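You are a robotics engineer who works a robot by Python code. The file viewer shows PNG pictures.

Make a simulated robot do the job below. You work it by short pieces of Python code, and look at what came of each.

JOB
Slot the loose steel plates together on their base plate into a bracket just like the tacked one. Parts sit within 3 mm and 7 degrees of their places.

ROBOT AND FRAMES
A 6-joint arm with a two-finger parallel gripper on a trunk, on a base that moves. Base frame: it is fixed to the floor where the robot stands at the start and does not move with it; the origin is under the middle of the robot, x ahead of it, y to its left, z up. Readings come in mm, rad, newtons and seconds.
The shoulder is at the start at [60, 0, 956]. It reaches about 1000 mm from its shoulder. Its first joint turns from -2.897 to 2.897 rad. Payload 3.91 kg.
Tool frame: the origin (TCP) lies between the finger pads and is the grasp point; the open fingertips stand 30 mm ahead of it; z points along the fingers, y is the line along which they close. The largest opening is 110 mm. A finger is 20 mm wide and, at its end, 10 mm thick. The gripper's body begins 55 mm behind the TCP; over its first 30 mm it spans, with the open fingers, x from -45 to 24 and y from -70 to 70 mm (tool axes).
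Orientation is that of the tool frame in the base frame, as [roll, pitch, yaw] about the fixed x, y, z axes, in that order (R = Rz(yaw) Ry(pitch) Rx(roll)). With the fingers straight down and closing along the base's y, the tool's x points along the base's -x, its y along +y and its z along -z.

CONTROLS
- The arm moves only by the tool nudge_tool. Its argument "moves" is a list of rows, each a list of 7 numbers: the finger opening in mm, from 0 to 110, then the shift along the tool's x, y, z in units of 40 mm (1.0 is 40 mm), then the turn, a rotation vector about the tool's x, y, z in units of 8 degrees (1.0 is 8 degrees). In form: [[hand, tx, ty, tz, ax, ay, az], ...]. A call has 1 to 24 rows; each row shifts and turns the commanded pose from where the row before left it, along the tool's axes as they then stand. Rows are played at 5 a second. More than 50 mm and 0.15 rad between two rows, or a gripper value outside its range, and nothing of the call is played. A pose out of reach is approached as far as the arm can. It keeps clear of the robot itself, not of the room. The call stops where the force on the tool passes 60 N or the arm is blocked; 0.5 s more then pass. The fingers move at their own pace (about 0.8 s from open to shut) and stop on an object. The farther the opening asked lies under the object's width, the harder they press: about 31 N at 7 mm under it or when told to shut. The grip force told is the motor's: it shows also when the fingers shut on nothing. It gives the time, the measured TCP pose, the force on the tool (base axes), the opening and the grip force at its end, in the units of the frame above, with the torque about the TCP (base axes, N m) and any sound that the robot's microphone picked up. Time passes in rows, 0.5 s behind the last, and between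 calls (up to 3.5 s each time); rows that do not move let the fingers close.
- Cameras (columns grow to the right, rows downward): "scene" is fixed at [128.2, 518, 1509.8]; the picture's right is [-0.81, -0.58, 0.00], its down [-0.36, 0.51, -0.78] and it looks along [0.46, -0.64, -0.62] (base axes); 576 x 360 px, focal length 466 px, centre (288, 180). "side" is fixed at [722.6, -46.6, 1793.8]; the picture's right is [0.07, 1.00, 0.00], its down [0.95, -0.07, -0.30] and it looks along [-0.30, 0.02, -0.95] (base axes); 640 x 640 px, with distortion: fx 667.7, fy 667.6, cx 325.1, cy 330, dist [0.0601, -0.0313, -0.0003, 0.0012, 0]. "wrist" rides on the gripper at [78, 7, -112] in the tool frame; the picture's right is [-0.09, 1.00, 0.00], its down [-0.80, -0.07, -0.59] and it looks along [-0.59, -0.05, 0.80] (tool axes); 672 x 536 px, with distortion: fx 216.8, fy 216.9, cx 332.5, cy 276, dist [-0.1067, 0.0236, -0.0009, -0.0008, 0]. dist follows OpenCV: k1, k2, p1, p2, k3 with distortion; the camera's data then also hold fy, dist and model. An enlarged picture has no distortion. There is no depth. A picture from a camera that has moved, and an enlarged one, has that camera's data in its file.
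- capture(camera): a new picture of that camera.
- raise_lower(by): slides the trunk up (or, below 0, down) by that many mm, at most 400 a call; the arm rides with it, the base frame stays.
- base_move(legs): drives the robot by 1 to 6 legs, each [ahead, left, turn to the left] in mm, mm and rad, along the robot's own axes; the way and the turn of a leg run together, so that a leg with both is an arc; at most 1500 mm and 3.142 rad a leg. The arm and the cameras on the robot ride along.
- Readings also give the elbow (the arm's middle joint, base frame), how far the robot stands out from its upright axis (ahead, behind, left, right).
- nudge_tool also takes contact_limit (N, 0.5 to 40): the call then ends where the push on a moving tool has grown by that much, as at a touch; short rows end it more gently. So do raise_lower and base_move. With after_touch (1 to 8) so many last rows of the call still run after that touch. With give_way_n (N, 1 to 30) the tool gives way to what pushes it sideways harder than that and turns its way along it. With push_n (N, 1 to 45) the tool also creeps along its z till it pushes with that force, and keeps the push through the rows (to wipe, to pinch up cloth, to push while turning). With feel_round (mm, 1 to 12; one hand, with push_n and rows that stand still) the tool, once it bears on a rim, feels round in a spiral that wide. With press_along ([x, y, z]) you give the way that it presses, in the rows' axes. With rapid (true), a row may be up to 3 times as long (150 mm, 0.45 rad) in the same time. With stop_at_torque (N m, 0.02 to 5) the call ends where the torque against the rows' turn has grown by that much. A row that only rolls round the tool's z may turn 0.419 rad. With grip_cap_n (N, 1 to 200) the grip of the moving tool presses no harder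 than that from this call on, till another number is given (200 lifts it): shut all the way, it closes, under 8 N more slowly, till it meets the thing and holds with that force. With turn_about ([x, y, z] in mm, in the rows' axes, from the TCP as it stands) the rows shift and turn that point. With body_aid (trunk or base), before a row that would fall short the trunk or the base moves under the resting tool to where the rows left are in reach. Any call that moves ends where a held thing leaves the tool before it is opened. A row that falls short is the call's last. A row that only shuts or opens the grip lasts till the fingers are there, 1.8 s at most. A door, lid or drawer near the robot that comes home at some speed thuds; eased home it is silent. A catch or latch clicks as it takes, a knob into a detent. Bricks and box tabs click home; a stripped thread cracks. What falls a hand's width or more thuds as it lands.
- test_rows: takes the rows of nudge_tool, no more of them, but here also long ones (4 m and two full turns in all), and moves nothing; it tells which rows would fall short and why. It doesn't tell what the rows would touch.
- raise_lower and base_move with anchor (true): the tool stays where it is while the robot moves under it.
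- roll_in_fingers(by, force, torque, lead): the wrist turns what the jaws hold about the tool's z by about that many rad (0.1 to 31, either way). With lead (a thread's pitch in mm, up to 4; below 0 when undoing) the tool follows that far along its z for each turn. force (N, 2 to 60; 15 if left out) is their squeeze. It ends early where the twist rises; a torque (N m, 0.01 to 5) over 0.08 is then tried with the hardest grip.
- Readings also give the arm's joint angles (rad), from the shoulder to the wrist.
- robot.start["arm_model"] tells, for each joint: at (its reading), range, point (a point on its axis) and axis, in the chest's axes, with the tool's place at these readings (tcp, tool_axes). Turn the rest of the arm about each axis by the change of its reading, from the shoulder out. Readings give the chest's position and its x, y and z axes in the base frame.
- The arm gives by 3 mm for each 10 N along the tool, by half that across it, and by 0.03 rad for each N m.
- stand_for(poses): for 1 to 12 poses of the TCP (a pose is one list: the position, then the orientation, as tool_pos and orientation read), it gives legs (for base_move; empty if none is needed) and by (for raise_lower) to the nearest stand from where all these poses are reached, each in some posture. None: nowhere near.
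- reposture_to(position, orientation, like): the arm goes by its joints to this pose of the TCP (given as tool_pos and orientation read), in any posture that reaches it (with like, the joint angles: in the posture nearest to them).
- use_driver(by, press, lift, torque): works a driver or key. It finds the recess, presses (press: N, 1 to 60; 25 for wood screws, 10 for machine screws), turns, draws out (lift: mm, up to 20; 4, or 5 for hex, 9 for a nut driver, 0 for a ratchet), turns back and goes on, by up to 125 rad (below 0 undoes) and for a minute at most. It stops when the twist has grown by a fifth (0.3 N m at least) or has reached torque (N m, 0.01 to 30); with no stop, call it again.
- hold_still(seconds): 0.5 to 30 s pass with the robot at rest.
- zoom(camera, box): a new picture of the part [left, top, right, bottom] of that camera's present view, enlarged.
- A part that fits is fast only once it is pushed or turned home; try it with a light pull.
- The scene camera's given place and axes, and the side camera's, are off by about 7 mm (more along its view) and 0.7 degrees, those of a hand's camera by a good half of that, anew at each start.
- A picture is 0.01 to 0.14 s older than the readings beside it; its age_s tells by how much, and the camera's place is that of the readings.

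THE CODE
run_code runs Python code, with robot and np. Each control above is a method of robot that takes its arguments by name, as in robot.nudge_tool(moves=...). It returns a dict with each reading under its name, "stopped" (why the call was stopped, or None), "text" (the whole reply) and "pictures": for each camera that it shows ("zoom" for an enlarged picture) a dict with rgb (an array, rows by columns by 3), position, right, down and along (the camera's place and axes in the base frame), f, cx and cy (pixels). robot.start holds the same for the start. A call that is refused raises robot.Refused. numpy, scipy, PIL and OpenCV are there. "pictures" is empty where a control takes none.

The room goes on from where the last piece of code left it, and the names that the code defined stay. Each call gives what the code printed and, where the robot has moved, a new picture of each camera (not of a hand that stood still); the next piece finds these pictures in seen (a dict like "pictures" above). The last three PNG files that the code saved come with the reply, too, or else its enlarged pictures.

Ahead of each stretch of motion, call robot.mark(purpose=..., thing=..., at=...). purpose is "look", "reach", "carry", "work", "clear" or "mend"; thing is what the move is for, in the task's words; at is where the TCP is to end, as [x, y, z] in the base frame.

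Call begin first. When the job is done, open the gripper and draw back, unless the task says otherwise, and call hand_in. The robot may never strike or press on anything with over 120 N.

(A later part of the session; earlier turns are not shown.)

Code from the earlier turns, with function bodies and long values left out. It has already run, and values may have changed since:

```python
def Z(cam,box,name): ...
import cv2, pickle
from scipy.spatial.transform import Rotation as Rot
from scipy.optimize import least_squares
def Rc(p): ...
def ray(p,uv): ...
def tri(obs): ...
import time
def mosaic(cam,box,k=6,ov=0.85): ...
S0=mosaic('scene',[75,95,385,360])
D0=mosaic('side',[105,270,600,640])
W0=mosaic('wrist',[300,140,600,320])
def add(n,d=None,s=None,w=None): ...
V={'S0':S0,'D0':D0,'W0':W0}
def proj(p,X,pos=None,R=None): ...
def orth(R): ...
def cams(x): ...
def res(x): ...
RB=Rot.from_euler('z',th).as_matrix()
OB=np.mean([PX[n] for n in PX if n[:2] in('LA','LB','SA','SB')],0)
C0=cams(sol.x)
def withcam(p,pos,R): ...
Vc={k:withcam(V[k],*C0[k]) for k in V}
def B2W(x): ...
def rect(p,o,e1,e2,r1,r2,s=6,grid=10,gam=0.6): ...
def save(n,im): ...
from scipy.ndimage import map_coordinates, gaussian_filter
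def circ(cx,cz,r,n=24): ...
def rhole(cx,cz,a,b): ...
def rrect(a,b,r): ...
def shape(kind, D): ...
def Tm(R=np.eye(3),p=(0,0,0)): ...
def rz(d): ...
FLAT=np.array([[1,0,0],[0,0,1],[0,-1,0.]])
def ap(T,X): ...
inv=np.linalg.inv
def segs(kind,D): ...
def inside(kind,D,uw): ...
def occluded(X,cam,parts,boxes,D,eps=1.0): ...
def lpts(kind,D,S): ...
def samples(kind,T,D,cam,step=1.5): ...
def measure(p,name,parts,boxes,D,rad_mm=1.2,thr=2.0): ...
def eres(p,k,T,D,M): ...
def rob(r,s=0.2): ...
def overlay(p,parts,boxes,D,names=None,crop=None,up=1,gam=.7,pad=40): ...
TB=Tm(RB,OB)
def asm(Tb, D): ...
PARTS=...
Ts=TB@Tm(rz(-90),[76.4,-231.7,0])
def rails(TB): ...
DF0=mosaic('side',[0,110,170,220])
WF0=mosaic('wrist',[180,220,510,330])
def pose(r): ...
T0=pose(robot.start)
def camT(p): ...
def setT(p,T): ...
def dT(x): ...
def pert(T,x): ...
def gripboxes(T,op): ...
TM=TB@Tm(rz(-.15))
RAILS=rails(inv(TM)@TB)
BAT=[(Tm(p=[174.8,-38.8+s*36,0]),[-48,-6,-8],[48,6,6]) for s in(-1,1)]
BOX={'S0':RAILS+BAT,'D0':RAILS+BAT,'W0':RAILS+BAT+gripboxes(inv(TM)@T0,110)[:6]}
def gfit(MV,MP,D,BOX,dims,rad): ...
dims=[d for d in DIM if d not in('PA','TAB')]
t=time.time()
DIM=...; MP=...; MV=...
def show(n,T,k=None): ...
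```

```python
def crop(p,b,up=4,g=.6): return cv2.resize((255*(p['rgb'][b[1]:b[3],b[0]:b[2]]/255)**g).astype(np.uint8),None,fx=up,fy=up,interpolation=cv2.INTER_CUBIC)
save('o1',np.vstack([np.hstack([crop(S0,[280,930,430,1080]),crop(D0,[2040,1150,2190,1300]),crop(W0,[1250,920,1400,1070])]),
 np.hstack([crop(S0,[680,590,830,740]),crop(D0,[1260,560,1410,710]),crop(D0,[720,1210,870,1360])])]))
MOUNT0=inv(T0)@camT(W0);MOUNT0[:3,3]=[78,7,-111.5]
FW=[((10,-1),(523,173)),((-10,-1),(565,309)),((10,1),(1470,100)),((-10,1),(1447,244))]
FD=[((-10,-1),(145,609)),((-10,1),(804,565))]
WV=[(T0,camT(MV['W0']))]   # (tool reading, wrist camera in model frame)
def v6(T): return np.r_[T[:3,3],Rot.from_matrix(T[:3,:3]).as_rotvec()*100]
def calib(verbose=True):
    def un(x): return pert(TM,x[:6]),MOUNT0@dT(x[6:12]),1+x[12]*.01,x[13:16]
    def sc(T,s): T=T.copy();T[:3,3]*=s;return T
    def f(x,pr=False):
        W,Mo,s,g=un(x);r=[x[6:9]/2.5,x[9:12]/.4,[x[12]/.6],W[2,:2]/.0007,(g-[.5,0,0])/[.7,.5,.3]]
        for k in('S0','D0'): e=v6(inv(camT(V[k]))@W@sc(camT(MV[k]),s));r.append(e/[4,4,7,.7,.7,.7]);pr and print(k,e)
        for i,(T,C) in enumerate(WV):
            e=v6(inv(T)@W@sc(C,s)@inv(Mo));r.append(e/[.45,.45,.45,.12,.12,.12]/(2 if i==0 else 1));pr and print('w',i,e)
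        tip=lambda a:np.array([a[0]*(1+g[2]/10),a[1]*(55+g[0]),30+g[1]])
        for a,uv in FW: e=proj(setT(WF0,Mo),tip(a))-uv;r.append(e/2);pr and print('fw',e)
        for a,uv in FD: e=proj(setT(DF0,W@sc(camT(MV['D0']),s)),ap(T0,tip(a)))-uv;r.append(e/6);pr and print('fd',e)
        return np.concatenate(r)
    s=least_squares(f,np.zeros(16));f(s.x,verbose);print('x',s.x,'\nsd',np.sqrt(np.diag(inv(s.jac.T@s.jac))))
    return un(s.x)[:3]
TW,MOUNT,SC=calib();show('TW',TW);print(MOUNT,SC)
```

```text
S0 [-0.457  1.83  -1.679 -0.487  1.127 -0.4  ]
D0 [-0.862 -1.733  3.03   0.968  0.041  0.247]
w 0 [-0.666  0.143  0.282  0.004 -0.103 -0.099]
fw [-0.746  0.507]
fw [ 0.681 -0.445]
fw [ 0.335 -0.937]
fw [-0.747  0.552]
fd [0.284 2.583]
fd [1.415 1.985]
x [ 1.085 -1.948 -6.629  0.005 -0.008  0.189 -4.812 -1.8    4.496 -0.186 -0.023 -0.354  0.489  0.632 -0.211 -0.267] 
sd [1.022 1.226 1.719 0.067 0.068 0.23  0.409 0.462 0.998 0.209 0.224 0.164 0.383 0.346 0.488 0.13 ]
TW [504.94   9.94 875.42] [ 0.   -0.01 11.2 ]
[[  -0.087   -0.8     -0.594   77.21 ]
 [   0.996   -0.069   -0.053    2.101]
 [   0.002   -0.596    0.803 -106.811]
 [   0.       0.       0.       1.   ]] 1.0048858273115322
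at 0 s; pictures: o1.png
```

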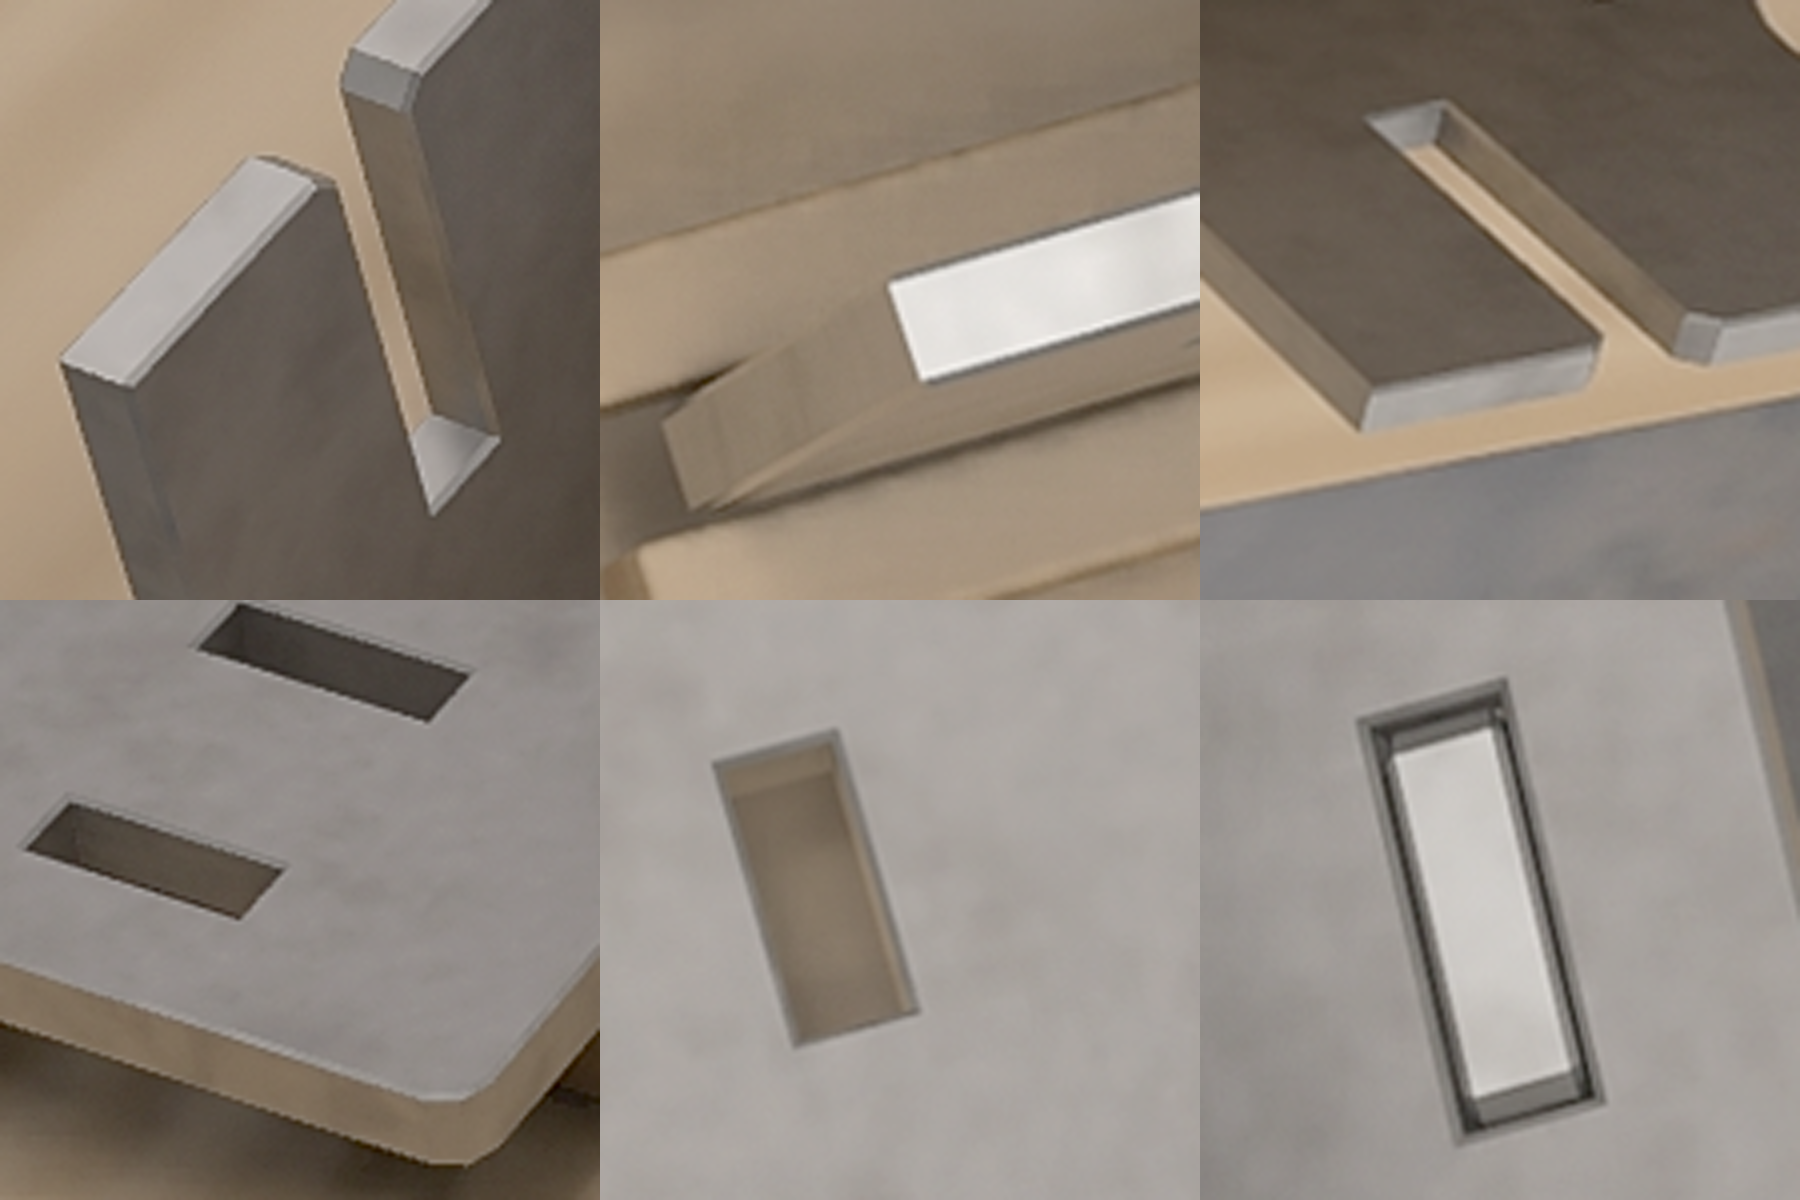

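```python
def samples(kind,T,D,cam,step=1.5):
    A,B,t=segs(kind,D);S=[]
    for i,l in enumerate(np.linalg.norm(B-A,axis=1)):
        if l<2.5: continue
        n=max(1,int((l-2)/step))
        for f in (np.arange(n)+.5)/n:
            for s in(-1,1): S.append([i,(1+f*(l-2))/l,s,.5,1])
    S=np.array(S);x,e,m=lpts(kind,D,S);v=ap(inv(T),cam)-x;v/=np.linalg.norm(v,axis=1)[:,None]
    vf=v[:,1]*S[:,2];vr=(v*m).sum(1);vc=vf+vr;up=T[2,:3];vz=v@up
    fz=S[:,2]*up[1];mz=m@up;both=(vf>0)&(vr>0)
    a=np.where(both,.5,np.where(vf>0,np.where(vc>0,0,1),np.where(vc>0,1,0))).astype(float)
    steep=vz>.9
    a[both&(fz>.5)&~steep]=0;a[both&(mz>.5)&~steep]=1
    a[(mz>.5)&steep]=0;a[(fz>.5)&steep]=.8
    S[:,3]=a;S[:,4]=np.where(both,.7,1)*np.where((fz<-.5)|(mz<-.5),.5,1)
    return S[(vf>0)|(vr>0)]
DIM['c']=.4;DIM['t']=6
for rad in(0.8,0.7,0.7): MV,MP,DIM=gfit(MV,MP,DIM,BOX,dims,rad)
print({k:round(float(v),2) for k,v in DIM.items()})
for n,(k,T) in MP.items(): show(n,T,k)
WV=[(T0,camT(MV['W0']))]
TW,MOUNT,SC=calib();show('TW',TW)
DOWN=np.diag([-1.,1,-1])
def M2W(T): T=T.copy();T[:3,3]*=SC;return TW@T
def W2M(T): T=inv(TW)@T;T[:3,3]/=SC;return T
def toolM(p,phi): return Tm(rz(phi)@DOWN,p)
def row(A,B,op): d=inv(A)@B;return [float(op)]+list(map(float,d[:3,3]/40))+list(map(float,np.degrees(Rot.from_matrix(d[:3,:3]).as_rotvec())/8))
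for ph in(90,-90):
    ps=[T0]+[M2W(toolM(p,f)) for p,f in[([155,154,150],ph),([155,154,60],ph),([155,154,170],ph),([0,40,150],0),([0,40,60],0),([0,-40,40],0),([21,154,40],ph),([-68,117,36],ph),([-49,0,60],ph),([175,-38,30],ph)]]
    print(robot.test_rows(moves=[row(a,b,30) for a,b in zip(ps,ps[1:])])['text'])
```

```text
{'S0': 0.098, 'D0': 0.128, 'W0': 0.14}
{'S0': 0.089, 'D0': 0.09, 'W0': 0.136}
{'S0': 0.089, 'D0': 0.088, 'W0': 0.13}
{'t': 5.98, 'c': 0.44, 'WL': 74.06, 'NX': 49.45, 'NW': 3.42, 'TH': 69.23, 'TN': 34.39, 'LH': 39.55, 'LN': 19.67, 'TAB': 7.5, 'SL': 59.23, 'SH': 69.86, 'STH': 7.49, 'STC': -17.92, 'STW': 9.79, 'SBC': 9.81, 'SBD': 15.03, 'WY': 39.54, 'SN1': 35.51, 'SN2': 20.82, 'SSX': 25.16, 'SSZ': 35.72, 'BL': 65.27, 'BH': 29.25, 'BN': 14.86, 'LW': 21.65, 'LC': 24.0, 'LR': 10.84, 'PA': 84.0, 'PB': 67.14, 'PT': 8.1, 'LSC': 21.77, 'LSW': 13.7, 'SSC': 27.67, 'SSW': 8.48, 'SW': 3.42, 'TA': 65.2, 'TB': 39.5, 'TS1': 10.47, 'TS2': 11.51, 'TLX': 21.7, 'THZ': 35.69, 'THR': 15.98, 'LHZ': 20.79, 'LHR': 7.06, 'LHX': 25.74}
base [ 0.  0. -4.] [0. 0. 0.]
top [174.95 -38.74   9.86] [-0.    0.   90.07]
tall [154.85 154.11  -1.15] [ 0.09 -0.   90.09]
sideA [110.39 154.12  -8.55] [ 0.03 -0.   90.09]
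sideB [ 65.83 154.05  -8.53] [ 0.05 -0.   90.11]
low [ 21.29 153.98  -0.99] [ 0.12 -0.   90.08]
bar [-23.28 154.    -8.01] [ 0.15  0.   90.12]
lugA [-67.67 117.32  -0.46] [ 0.06 -0.   90.  ]
lugB [-67.81 190.54  -0.43] [ 0.01 -0.   90.  ]
s_tall [ 115.92 -231.71    0.  ] [ -0.     0.   -89.92]
s_low [  36.81 -231.92    0.01] [ -0.     0.   -89.94]
s_sideA [  76.48 -281.11    0.2 ] [  -0.      0.   -179.91]
s_sideB [  76.29 -182.32    0.13] [  -0.      0.   -179.94]
s_bar [  66.48 -231.97   39.65] [  0.     0.   -89.89]
s_top [  94.15 -231.82   73.24] [  0.    -0.   -89.96]
s_lugA [  94.23 -253.6    77.37] [-0.    0.    0.12]
s_lugB [  94.18 -210.09   77.34] [-0.    0.    0.04]
s_base [  76.25 -231.79   -4.1 ] [  0.    -0.   -89.91]
S0 [-0.411  1.3   -1.815 -0.487  1.136 -0.405]
D0 [-0.612 -1.572  3.356  0.982  0.003  0.285]
w 0 [-0.651 -0.029  0.227 -0.006 -0.123 -0.102]
fw [-0.705  0.513]
fw [ 0.725 -0.446]
fw [ 0.368 -0.932]
fw [-0.769  0.516]
fd [-0.587  2.707]
fd [0.98  1.783]
x [ 1.328 -2.076 -6.     0.004 -0.008  0.328 -4.892 -1.869  4.408 -0.236  0.019 -0.344  0.487  0.66  -0.205 -0.261] 
sd [1.023 1.226 1.716 0.067 0.068 0.23  0.41  0.462 0.998 0.209 0.224 0.164 0.383 0.346 0.488 0.13 ]
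TW [505.18   9.82 876.04] [ 0.   -0.   11.28]
every row is in reach
every row is in reach
at 0 s; pictures: scene, wrist, side
```

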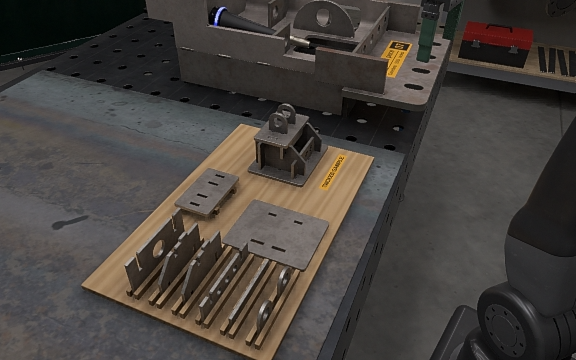

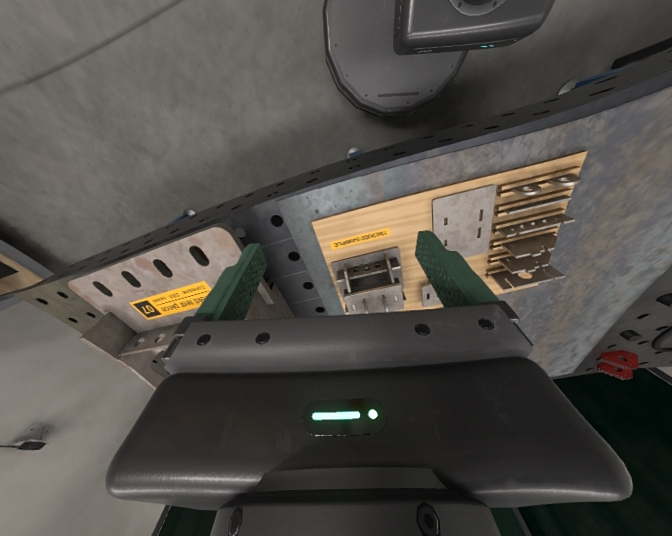

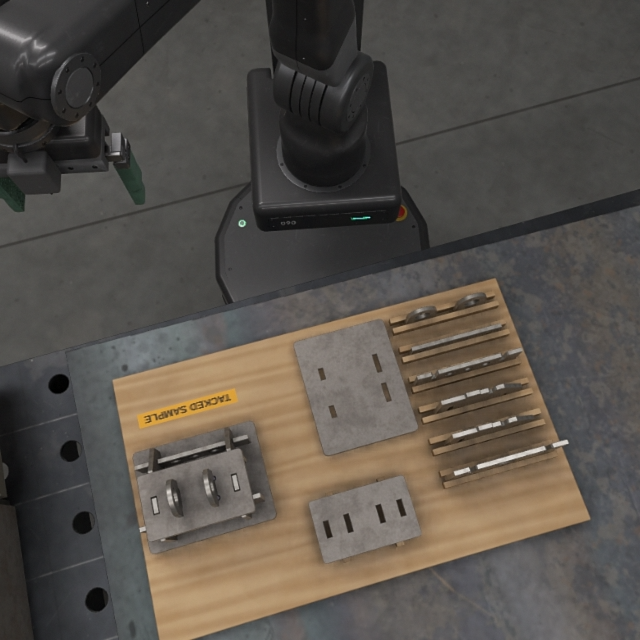

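```python
from scipy.spatial.transform import Slerp
LOG=[]
def bez(P,s):
    P=[np.asarray(p,float)[None] for p in P]
    while len(P)>1: P=[a*(1-s[:,None])+b*s[:,None] for a,b in zip(P,P[1:])]
    return P[0]
def rounded(P,r):
    P=[np.asarray(p,float) for p in P];o=[P[0][None]];s=np.linspace(0,1,30)
    rs=r if hasattr(r,'__len__') else [r]*(len(P)-2)
    for a,b,c,r in zip(P,P[1:],P[2:],rs):
        r=r if hasattr(r,'__len__') else (r,r)
        la,lc=np.linalg.norm(a-b),np.linalg.norm(c-b)
        o.append(bez([b+(a-b)/la*min(r[0],la*.95),b,b+(c-b)/lc*min(r[1],lc*.95)],s))
    q=np.vstack(o+[P[-1][None]]);L=np.r_[0,np.cumsum(np.linalg.norm(np.diff(q,axis=0),axis=1))]
    l=np.linspace(0,L[-1],600);return np.stack([np.interp(l,L,q[:,i]) for i in range(3)],1),l
def plan(A,B,via=(),r=30,vmax=40,wmax=7.8,skip=(0,0),turn=None,acc=12):
    q,l=rounded([A[:3,3],*via,B[:3,3]],r)
    u=np.clip((l-skip[0])/max(l[-1]-skip[0]-skip[1],1e-6),0,1) if l[-1]>1e-6 else np.linspace(0,1,600)
    if turn is None: Rs=Rot.from_rotvec(u[:,None]*Rot.from_matrix(B[:3,:3]@A[:3,:3].T).as_rotvec())*Rot.from_matrix(A[:3,:3])
    else: Rs=Rot.from_rotvec(u[:,None]*Rot.from_matrix(B[:3,:3]@(rz(turn)@A[:3,:3]).T).as_rotvec())*Rot.from_rotvec(u[:,None]*[0,0,np.radians(turn)])*Rot.from_matrix(A[:3,:3])
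    da=np.degrees((Rs[1:]*Rs[:-1].inv()).magnitude());lm=(l[1:]+l[:-1])/2
    v=np.minimum(vmax,np.sqrt(2*acc*np.minimum(lm,l[-1]-lm))+1)
    c=np.r_[0,np.cumsum(np.maximum(np.diff(l)/v,da/wmax)+1e-9)];n=max(1,int(np.ceil(c[-1])))
    idx=np.round(np.interp(np.arange(1,n+1)/n*c[-1],c,np.arange(600))).astype(int);idx[-1]=599
    return [Tm(Rs[int(i)].as_matrix(),q[i]) for i in idx]
def brief(r):
    print('stopped:',r['stopped'],'| t',r['time'],'F',r['contact_force'],'M',r['ft_torque'],'op',r['opening'],'gf',r['grasp_force'],'chest',r['chest position'])
    for n,T in(('read',pose(r)),('cmd ',CMD)): T=W2M(T);print(' ',n,T[:3,3].round(2),Rot.from_matrix(T[:3,:3]@DOWN).as_euler('xyz',degrees=True).round(2))
    for ln in r['text'].split('\n'):
        if not ln.startswith(('time','tool_pos','orientation','contact_force:','ft_torque','opening','grasp_force','elbow','trunk','robot x','stands','chest')): print('  >',ln)
def play(Ts,op,**kw):
    global CMD,LAST
    ops=op if hasattr(op,'__len__') else [op]*len(Ts)
    rows=[row(a,b,o) for a,b,o in zip([CMD]+Ts,Ts,ops)]
    for i in range(0,len(rows),24):
        r=robot.nudge_tool(moves=rows[i:i+24],**kw);LAST=r
        CMD=Ts[min(i+24,len(rows))-1];LOG.append((CMD.copy(),{k:v for k,v in r.items() if k!='pictures'}))
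        if r['stopped']: break
    print(len(rows),'rows');brief(r);return r
def wp(p): return M2W(Tm(p=p))[:3,3]
def mark(pu,th,T): robot.mark(purpose=pu,thing=th,at=[round(float(v),1) for v in T[:3,3]])
CMD=Tm(DOWN,[362.6,-269.9,1211.1])
B=M2W(toolM([21.3,154,112],-90))
mark('reach','low plate with three holes',M2W(toolM([21.3,154,42],-90)))
Ts=plan(CMD,B,via=[wp([21.3,154,150])],r=[(120,36)])
r=play(Ts,list(np.maximum(24,np.linspace(110,0,len(Ts)))))
```

```text
16 rows
stopped: None | t 4.3 F [0.0, 0.3, -0.1] M [0.0, 0.0, -0.01] op 24.0 gf 0.0 chest [1.9, 0.9, 956.5]
  read [ 19.76 154.35 110.91] [  0.03  -0.   -89.75]
  cmd  [ 21.3 154.  112. ] [  0.   0. -90.]
  > joint angles: [-0.504, 0.445, 0.0, 1.482, -0.003, 1.213, 1.876]
  > joints allow a turn about the tool's z of: [1.047, -4.887]
at 4 s; pictures: scene, wrist, side
```

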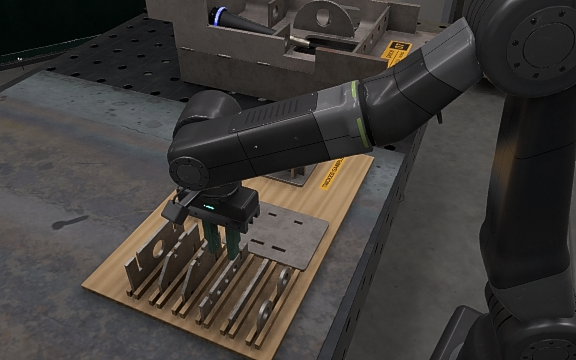

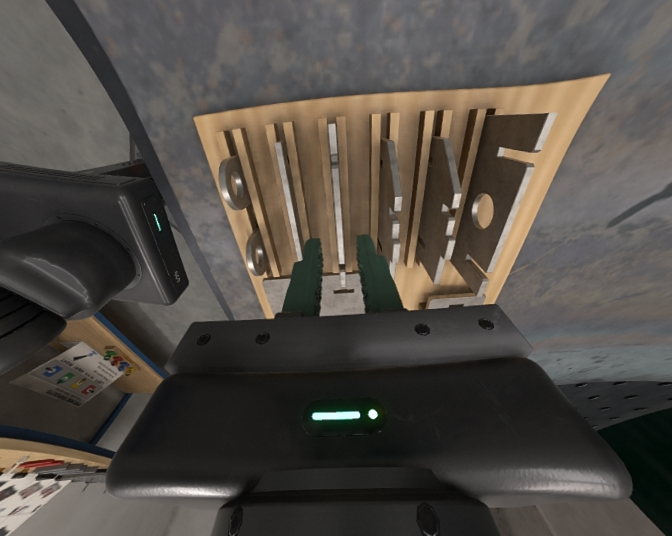

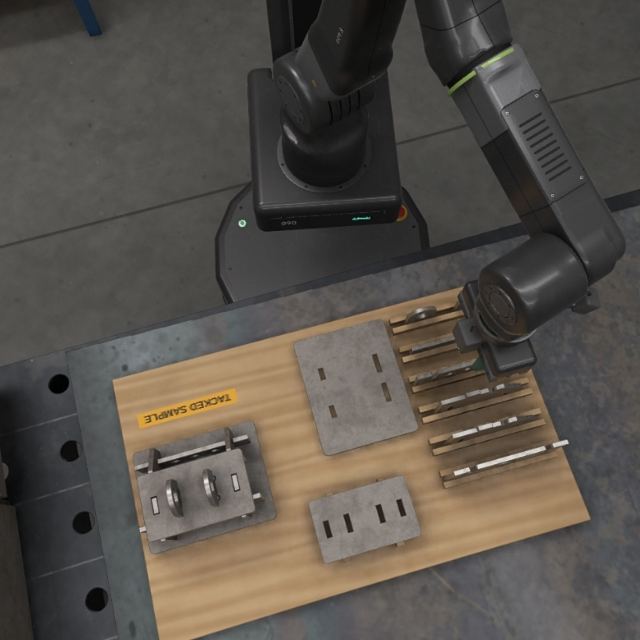

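```python
def fitview(p,Tc,P,static,free=(),boxes=(),op=24,rads=(3,2,1.2,.8,.7),extra=(),fprior=(3,3,3,3,3,3)):
    # wrist camera pose from static parts, plus poses of free parts; extra: fixed-camera views
    P=dict(P);P0=dict(P)
    for rad in rads:
        q=setT(p,Tc);Tt=Tc@inv(MOm());gb=gripboxes(Tt,op)
        Ms={('w',n):measure(q,n,P,list(boxes)+gb[:7],DIM,rad) for n in list(static)+list(free)}
        for i,e in enumerate(extra): Ms.update({(i,n):measure(e,n,P,list(boxes)+gb,DIM,rad) for n in free})
        Ms={k:m for k,m in Ms.items() if m}
        def un(x):
            Q=dict(P);Q.update({n:(P[n][0],pert(P[n][1],x[6+6*i:12+6*i])) for i,n in enumerate(free)});return pert(Tc,x[:6]),Q
        def f(x):
            C,Q=un(x);q=setT(p,C)
            return np.concatenate([rob(eres(q if v=='w' else extra[v],*Q[n],DIM,m),max(.2,rad/3))*m['w'] for (v,n),m in Ms.items()]+[x[:6]*.05]+[v6(inv(P0[n][1])@Q[n][1])/np.array(fprior) for n in free])
        s=least_squares(f,np.zeros(6+6*len(free)),max_nfev=15);Tc,P=un(s.x)
    q=setT(p,Tc)
    print({(v,n):(len(m['w']),round(float(np.median(abs(eres(q if v=='w' else extra[v],*P[n],DIM,m)))),2)) for (v,n),m in Ms.items()})
    return q,Tc,P
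def MOm(): T=MOUNT.copy();T[:3,3]/=SC;return T
def showtool(n,T): print(n,T[:3,3].round(2),Rot.from_matrix(T[:3,:3]@DOWN).as_euler('xyz',degrees=True).round(2))
SAMPLE={n:v for n,v in MP.items() if n.startswith('s_')}
NOW={n:v for n,v in MP.items() if not n.startswith('s_')}
W1=mosaic('wrist',[205,100,565,320],k=4)
print(inv(pose(r))@camT(W1))
q,Tc,_=fitview(W1,W2M(pose(r)@MOUNT),NOW,list(NOW),boxes=RAILS+BAT)
showtool('vis',Tc@inv(MOm()))
save('o1',overlay(q,NOW,RAILS+gripboxes(Tc@inv(MOm()),24)[:7],DIM))
```

```text
[[  -0.087   -0.799   -0.595   77.281]
 [   0.996   -0.071   -0.05     7.459]
 [  -0.002   -0.597    0.802 -110.496]
 [   0.       0.       0.       1.   ]]
{('w', 'base'): (114, 0.43), ('w', 'tall'): (431, 0.06), ('w', 'sideA'): (293, 0.14), ('w', 'sideB'): (184, 0.2), ('w', 'low'): (266, 0.04), ('w', 'bar'): (166, 0.06), ('w', 'lugA'): (106, 0.18), ('w', 'lugB'): (111, 0.19)}
vis [ 20.31 152.28 112.33] [  0.    -0.3  -89.73]
at 4 s; pictures: o1.png
```

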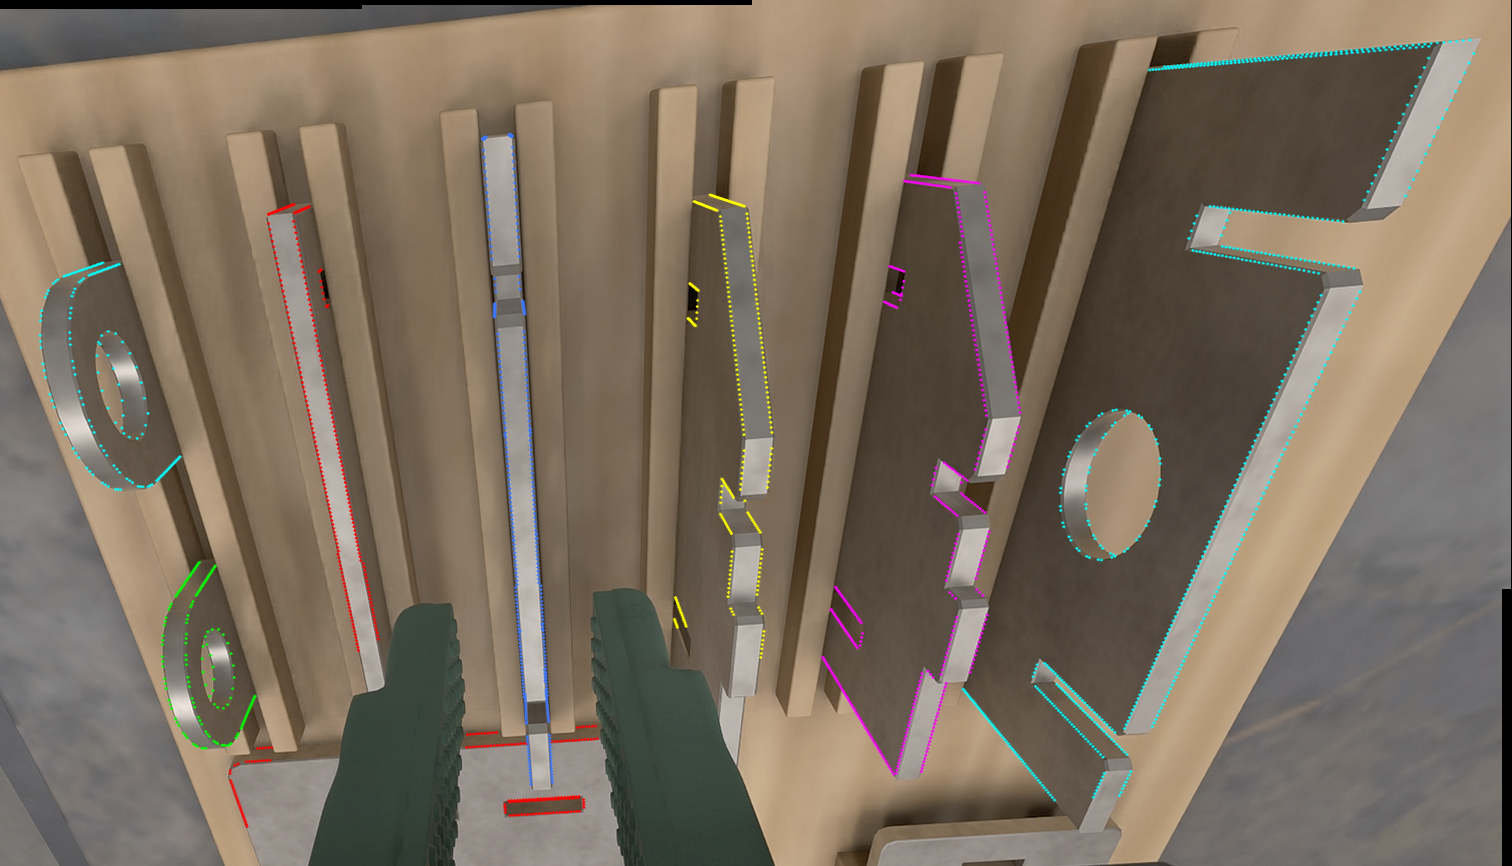

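```python
MV['W1']=q;BOX['W1']=RAILS+BAT+gripboxes(Tc@inv(MOm()),24)[:7]
for rad in(0.8,0.7): MV,MP,DIM=gfit(MV,MP,DIM,BOX,dims,rad)
print({k:round(float(v),2) for k,v in DIM.items()})
NOW={n:v for n,v in MP.items() if not n.startswith('s_')}
for n,(k,T) in NOW.items(): show(n,T,k)
for rr in(robot.start,r): print(inv(pose(rr))@camT(rr['pictures']['wrist']))
print(r['pictures']['wrist']['position'],W1['position'],seen['wrist']['position'])
T1=pose(r)
WV=[(T0,camT(MV['W0'])),(T1,camT(MV['W1']))]
TW,MOUNT,SC=calib();show('TW',TW)
Tt=camT(MV['W1'])@inv(MOm());showtool('vis',Tt);showtool('cmd',W2M(CMD))
def fixedview(cam,X,half=(60,45),k=6):
    ref=MV['S0' if cam=='scene' else 'D0'];p0=setT(robot.start['pictures'][cam],camT(ref));uv=proj(p0,np.atleast_2d(X))
    lo=uv.min(0)-half;hi=uv.max(0)+half
    return setT(mosaic(cam,[lo[0],lo[1],hi[0],hi[1]],k),camT(ref))
s1=fixedview('scene',Tt[:3,3],(48,30))
im=crop(s1,[0,0,576,360],2.5)
for x in(-10,10):
  for y in(-12.6,12.6):
    for z in(30,0,-30):
      u=proj(s1,ap(Tt,[x,y,z]))*2.5;cv2.circle(im,(int(u[0]),int(u[1])),3,(255,0,0),-1)
save('o1',im)
```

```text
{'S0': 0.089, 'D0': 0.088, 'W0': 0.132, 'W1': 0.069}
{'S0': 0.086, 'D0': 0.083, 'W0': 0.131, 'W1': 0.068}
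{'t': 5.93, 'c': 0.43, 'WL': 74.1, 'NX': 49.45, 'NW': 3.38, 'TH': 69.31, 'TN': 34.39, 'LH': 39.57, 'LN': 19.64, 'TAB': 7.5, 'SL': 59.26, 'SH': 69.82, 'STH': 7.52, 'STC': -17.89, 'STW': 9.82, 'SBC': 9.82, 'SBD': 15.1, 'WY': 39.53, 'SN1': 35.55, 'SN2': 20.71, 'SSX': 25.28, 'SSZ': 35.76, 'BL': 65.15, 'BH': 29.23, 'BN': 14.76, 'LW': 21.66, 'LC': 24.03, 'LR': 10.85, 'PA': 84.0, 'PB': 67.14, 'PT': 8.09, 'LSC': 21.76, 'LSW': 13.67, 'SSC': 27.68, 'SSW': 8.49, 'SW': 3.42, 'TA': 65.19, 'TB': 39.5, 'TS1': 10.45, 'TS2': 11.51, 'TLX': 21.69, 'THZ': 35.77, 'THR': 15.95, 'LHZ': 20.79, 'LHR': 7.0, 'LHX': 25.73}
base [ 0.  0. -4.] [0. 0. 0.]
top [174.9  -38.9    9.84] [-0.    0.   90.01]
tall [154.99 154.01  -1.17] [ 0.1  -0.   90.02]
sideA [110.54 154.02  -8.55] [ 0.04 -0.   89.98]
sideB [ 65.99 153.98  -8.54] [ 0.09 -0.   90.01]
low [ 21.46 153.95  -1.04] [ 0.14  0.   90.01]
bar [-23.11 153.91  -8.05] [ 0.22  0.   90.05]
lugA [-67.53 117.32  -0.51] [ 0.07 -0.   89.99]
lugB [-67.6  190.52  -0.53] [ 0.1  -0.   89.97]
[[  -0.089   -0.801   -0.592   77.907]
 [   0.996   -0.072   -0.053    6.712]
 [  -0.001   -0.594    0.804 -111.018]
 [   0.       0.       0.       1.   ]]
Traceback (most recent call last):
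  File "code15", line 7, in <module>
    for rr in(robot.start,r): print(inv(pose(rr))@camT(rr['pictures']['wrist']))
                                                       ~~~~~~~~~~~~~~^^^^^^^^^
KeyError: 'wrist'
at 4 s; pictures: none, as the robot has not moved
```

```python
print(W1['position'],seen['wrist']['position'],r['tool_pos'])
T1=pose(r)
# the camera data of a later picture also give a (settled) tool reading
RN=orth((inv(T0)@camT(W0))[:3,:3]);NOM=Tm(RN,[77.9,6.8,-111.2])
showtool('from pic',W2M(camT(W1)@inv(NOM)));showtool('read',W2M(T1))
WV=[(T0,camT(MV['W0'])),(camT(W1)@inv(NOM),camT(MV['W1']))]
TW,MOUNT,SC=calib();show('TW',TW)
Tt=camT(MV['W1'])@inv(MOm());showtool('vis',Tt);showtool('cmd',W2M(CMD))
def fixedview(cam,X,half=(60,45),k=6):
    ref=MV['S0' if cam=='scene' else 'D0'];p0=setT(robot.start['pictures'][cam],camT(ref));uv=proj(p0,np.atleast_2d(X))
    lo=uv.min(0)-half;hi=uv.max(0)+half
    return setT(mosaic(cam,[lo[0],lo[1],hi[0],hi[1]],k),camT(ref))
s1=fixedview('scene',Tt[:3,3],(47,29))
im=crop(s1,[0,0,576,360],2.5)
for x in(-10,10):
  for y in(-12.6,12.6):
    for z in(30,0,-30):
      u=proj(s1,ap(Tt,[x,y,z]))*2.5;cv2.circle(im,(int(u[0]),int(u[1])),3,(255,0,0),-1)
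save('o1',im)
```

```text
[ 486.1  243.  1098. ] [ 486.1  243.  1098. ] [494.3, 165.8, 987.5]
from pic [ 20.7  153.36 110.46] [  0.09  -0.19 -89.63]
read [ 19.76 154.35 110.91] [  0.03  -0.   -89.75]
S0 [-0.783  2.47  -4.383 -0.492  1.105 -0.441]
D0 [ 0.534 -1.18   1.72   0.967 -0.055  0.261]
w 0 [-0.464 -0.38   1.216 -0.089 -0.014 -0.214]
w 1 [ 0.031 -0.003 -0.292  0.029 -0.046  0.039]
fw [-0.633  0.673]
fw [ 0.967 -0.445]
fw [ 0.349 -0.968]
fw [-0.81   0.437]
fd [-1.596  1.746]
fd [1.071 0.821]
x [ 1.621 -1.349 -7.689 -0.014 -0.014  0.478 -4.782 -2.122  3.656 -0.444 -0.062 -0.329  0.845  0.907 -0.188 -0.211] 
sd [0.396 0.492 0.901 0.061 0.064 0.134 0.271 0.371 0.903 0.114 0.137 0.122 0.134 0.312 0.488 0.127]
TW [505.47  10.54 874.35] [-0.01 -0.01 11.37]
vis [ 20.43 152.14 112.06] [  0.07  -0.21 -89.74]
cmd [ 21.03 152.75 113.31] [ -0.     0.01 -90.09]
at 4 s; pictures: o1.png
```

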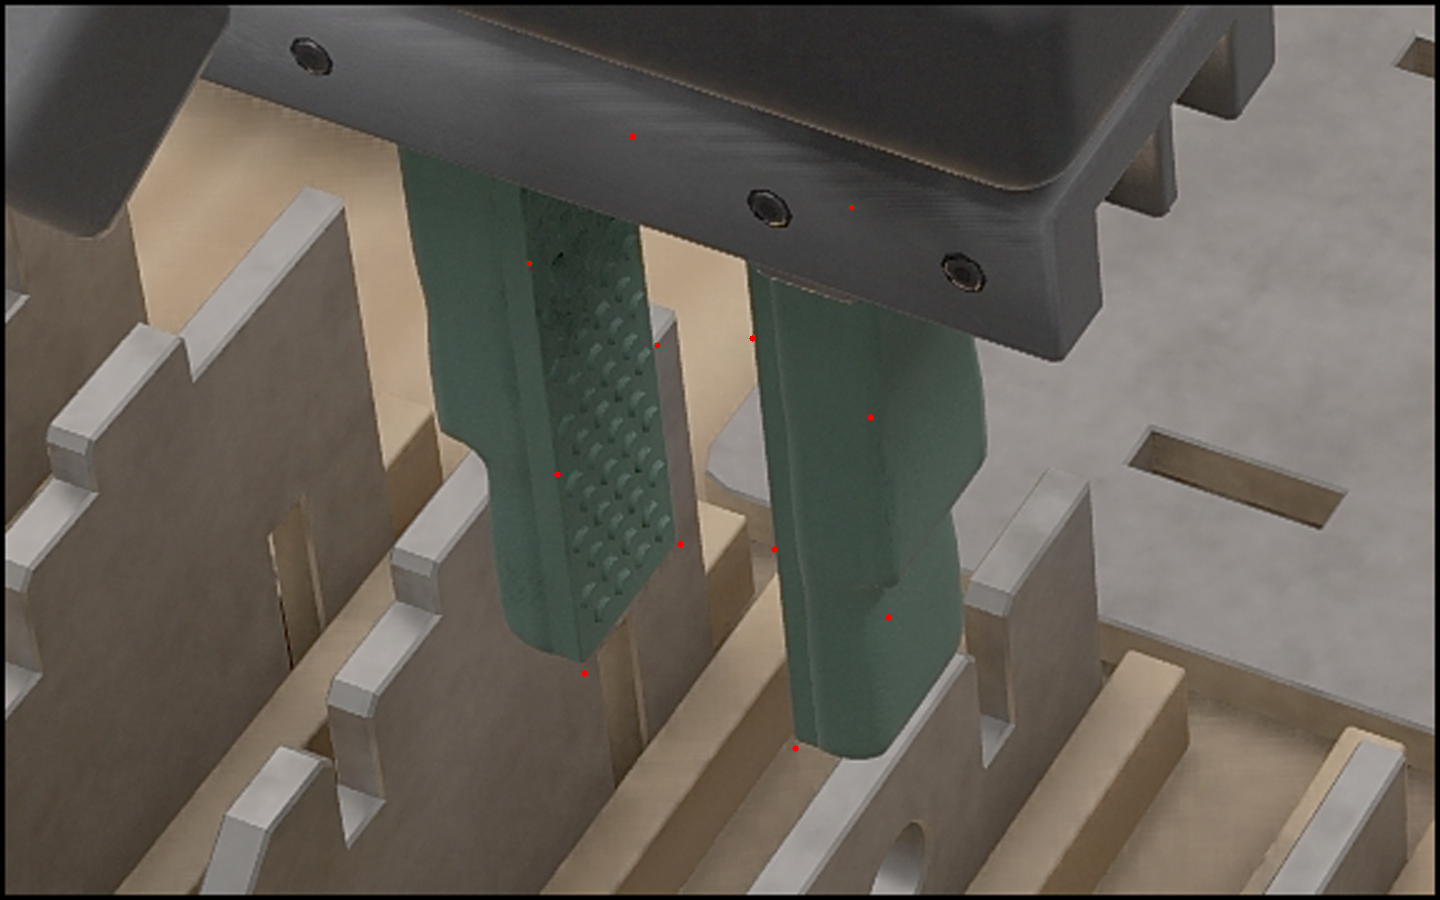

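```python
FS=[(1,s1,12,[((10,1),np.array((581,661))/2.5),((-10,1),np.array((677,540))/2.5),((10,-1),np.array((797,740))/2.5)])]
def calib(verbose=True):
    def un(x): return pert(TM,x[:6]),MOUNT0@dT(x[6:12]),1+x[12]*.01,x[13:16]
    def sc(T,s): T=T.copy();T[:3,3]*=s;return T
    def f(x,pr=False):
        W,Mo,s,g=un(x);r=[x[6:9]/3,x[9:12]/.4,[x[12]/.6],W[2,:2]/.0007,(g-[.5,0,0])/[.7,.5,.3]]
        for k in('S0','D0'): e=v6(inv(camT(V[k]))@W@sc(camT(MV[k]),s));r.append(e/[4,4,7,.7,.7,.7])
        for i,(T,C) in enumerate(WV):
            e=v6(inv(T)@W@sc(C,s)@inv(Mo));r.append(e/[.45,.45,.45,.15,.15,.15]/(2 if i==0 else 1));pr and print('w',i,e)
        tip=lambda a,h=55:np.array([a[0]*(1+g[2]/10),a[1]*(h+g[0]),30+g[1]])
        for a,uv in FW: e=proj(setT(WF0,Mo),tip(a))-uv;r.append(e/2)
        for a,uv in FD: e=proj(setT(DF0,W@sc(camT(MV['D0']),s)),ap(T0,tip(a)))-uv;r.append(e/6)
        for i,p,h,ob in FS:
            for a,uv in ob: e=proj(setT(p,sc(camT(MV['S0']),s)),ap(sc(WV[i][1],s)@inv(Mo),tip(a,h)))-uv;r.append(e/.8);pr and print('fs',e)
        return np.concatenate(r)
    s=least_squares(f,np.zeros(16));f(s.x,verbose);print('x',s.x,'\nsd',np.sqrt(np.diag(inv(s.jac.T@s.jac))))
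    return un(s.x)[:3]
TW,MOUNT,SC=calib();show('TW',TW)
Tt=camT(MV['W1'])@inv(MOm());showtool('vis',Tt)
def corrected(Tvis,Twant):
    # commanded pose that takes the tool from where it is seen to where it is wanted
    A,B=M2W(Tvis),M2W(Twant);return Tm(B[:3,:3]@A[:3,:3].T@CMD[:3,:3],CMD[:3,3]+B[:3,3]-A[:3,3])
B=corrected(Tt,toolM([21.45,153.95,40],-90))
r=play(plan(CMD,B,vmax=22,acc=8),24)
def look(static,free=(),op=24,box=[150,90,560,320],k=4,extra=(),rads=(2.5,1.2,.8,.7),add=True,P=None,**kw):
    global Wq,Tt
    p=mosaic('wrist',box,k=k);Tr=camT(p)@inv(NOM);P=P or NOW
    Wq,Tc,Q=fitview(p,W2M(Tr@MOUNT),P,static,free,boxes=RAILS+BAT,op=op,extra=extra,rads=rads,**kw)
    Tt=Tc@inv(MOm());showtool('vis ',Tt);showtool('read',W2M(Tr));showtool('cmd ',W2M(CMD))
    if add: WV.append((Tr,Tc))
    for n in free: show(n,Q[n][1],Q[n][0])
    return Q
def ov(Q,op,up=1,name='o1',names=None): save(name,overlay(Wq,Q,RAILS+gripboxes(Tt,op)[:7],DIM,up=up,names=names))
Q=look([n for n in NOW if n!='top'],box=[90,30,600,320],k=3);ov(Q,24,.6)
```

```text
w 0 [-0.173 -0.646  1.06  -0.079 -0.014 -0.199]
w 1 [ 0.158  0.008 -0.285  0.034 -0.052  0.054]
fs [0.709 1.587]
fs [-0.435  0.277]
fs [-0.432  0.182]
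x [ 1.596 -1.516 -8.454 -0.02  -0.014  0.479 -4.841 -2.384  4.247 -0.443 -0.049 -0.339  0.907  0.807 -0.162 -0.278] 
sd [0.397 0.4   0.717 0.062 0.065 0.135 0.288 0.367 0.534 0.135 0.153 0.128 0.127 0.125 0.489 0.097]
TW [505.45  10.38 873.59] [-0.01 -0.01 11.37]
vis [ 20.49 152.32 112.75] [  0.07  -0.21 -89.75]
6 rows
stopped: None | t 6.0 F [-0.5, 0.4, -0.5] M [-0.04, 0.01, 0.01] op 24.0 gf 0.1 chest [2.1, 0.9, 956.5]
  read [ 21.8  153.83  41.57] [ -0.21   0.3  -90.36]
  cmd  [ 22.04 154.43  41.25] [ -0.07   0.22 -90.33]
  > joint angles: [-0.503, 0.545, 0.0, 1.567, 0.007, 1.03, 1.878]
  > joints allow a turn about the tool's z of: [1.047, -4.887]
{('w', 'tall'): (104, 0.09), ('w', 'sideA'): (183, 0.13), ('w', 'sideB'): (153, 0.21), ('w', 'low'): (241, 0.17), ('w', 'bar'): (126, 0.13), ('w', 'lugA'): (54, 0.23), ('w', 'lugB'): (108, 0.17)}
vis  [ 22.24 153.15  40.93] [ -0.2    0.04 -90.25]
read [ 22.6  154.01  41.76] [ -0.39   0.35 -90.35]
cmd  [ 22.04 154.43  41.25] [ -0.07   0.22 -90.33]
at 6 s; pictures: scene, wrist, side, o1.png
```

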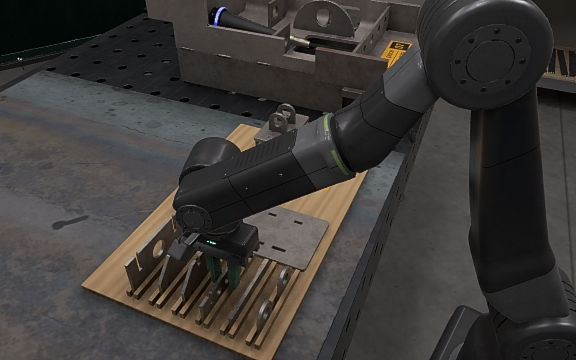

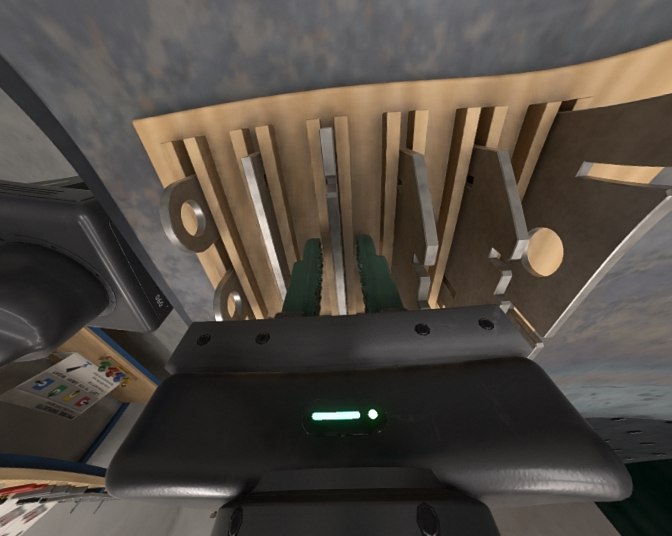

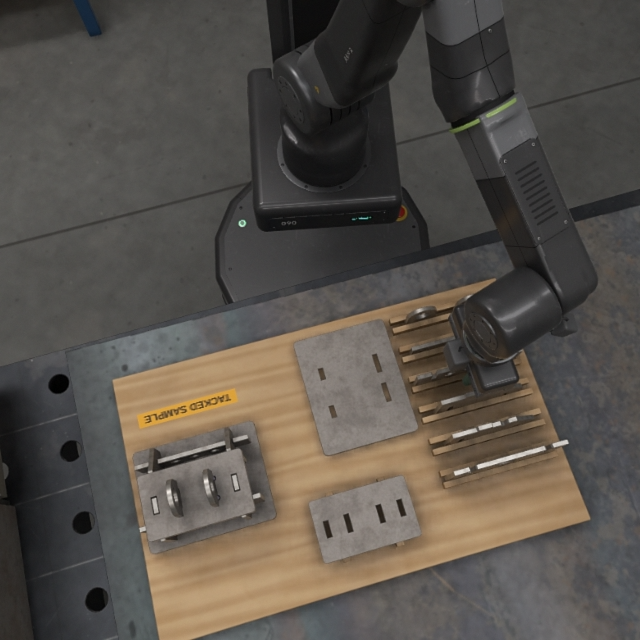

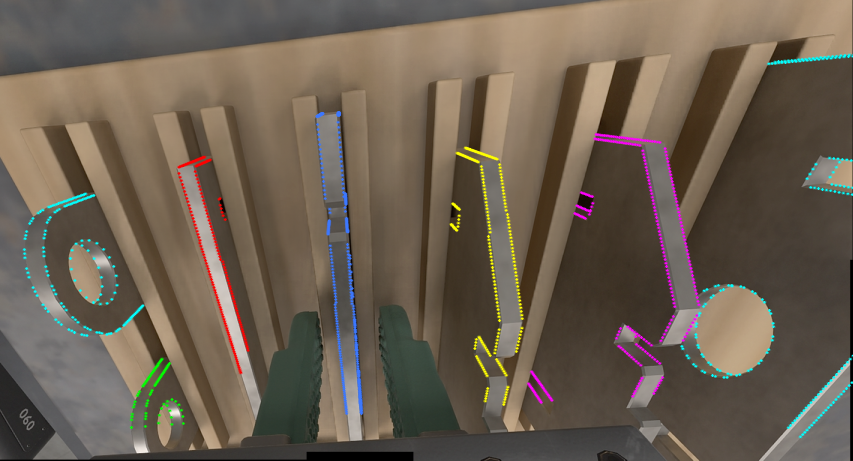

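```python
TW,MOUNT,SC=calib(False)
B=corrected(Tt,toolM([21.5,153.6,40.5],-90))
r=play([B,B,B],0)
Q=look([n for n in NOW if n not in('top','low','base')],['low'],op=6,box=[90,30,600,320],k=3,extra=[fixedview('scene',[[21,80,0],[21,228,30]],(20,20))],add=False);ov(Q,6,.6)
print(inv(Tt)@Q['low'][1])
```

```text
x [ 1.646 -1.079 -8.153  0.022 -0.013  0.492 -5.142 -2.646  4.193 -0.615  0.131 -0.313  0.93   0.82  -0.157 -0.271] 
sd [0.318 0.331 0.645 0.061 0.064 0.126 0.255 0.346 0.528 0.11  0.132 0.116 0.111 0.123 0.489 0.097]
3 rows
stopped: None | t 6.6 F [0.1, 0.3, -1.0] M [0.0, -0.03, 0.0] op 5.8 gf 30.8 chest [2.1, 0.9, 956.5]
  read [ 22.48 153.84  40.  ] [ -0.27   0.28 -90.36]
  cmd  [ 21.18 154.45  40.44] [  0.13   0.15 -90.1 ]
  > mean force: [-0.08, 0.12, 0.36]
  > joint angles: [-0.503, 0.546, 0.0, 1.567, 0.007, 1.03, 1.878]
  > joints allow a turn about the tool's z of: [1.047, -4.887]
{('w', 'tall'): (96, 0.09), ('w', 'sideA'): (182, 0.13), ('w', 'sideB'): (156, 0.21), ('w', 'bar'): (159, 0.12), ('w', 'lugA'): (54, 0.21), ('w', 'lugB'): (109, 0.15), ('w', 'low'): (218, 0.16), (0, 'low'): (151, 0.11)}
vis  [ 21.55 153.22  40.27] [ -0.34   0.12 -90.3 ]
read [ 21.65 153.76  40.46] [ -0.32   0.27 -90.29]
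cmd  [ 21.18 154.45  40.44] [  0.13   0.15 -90.1 ]
low [ 21.19 153.89  -0.59] [ 0.04  0.25 89.76]
[[ 1.    -0.001  0.006  0.579]
 [-0.001 -1.    -0.005 -0.123]
 [ 0.006  0.005 -1.    40.869]
 [ 0.     0.     0.     1.   ]]
at 7 s; pictures: scene, wrist, side, o1.png
```

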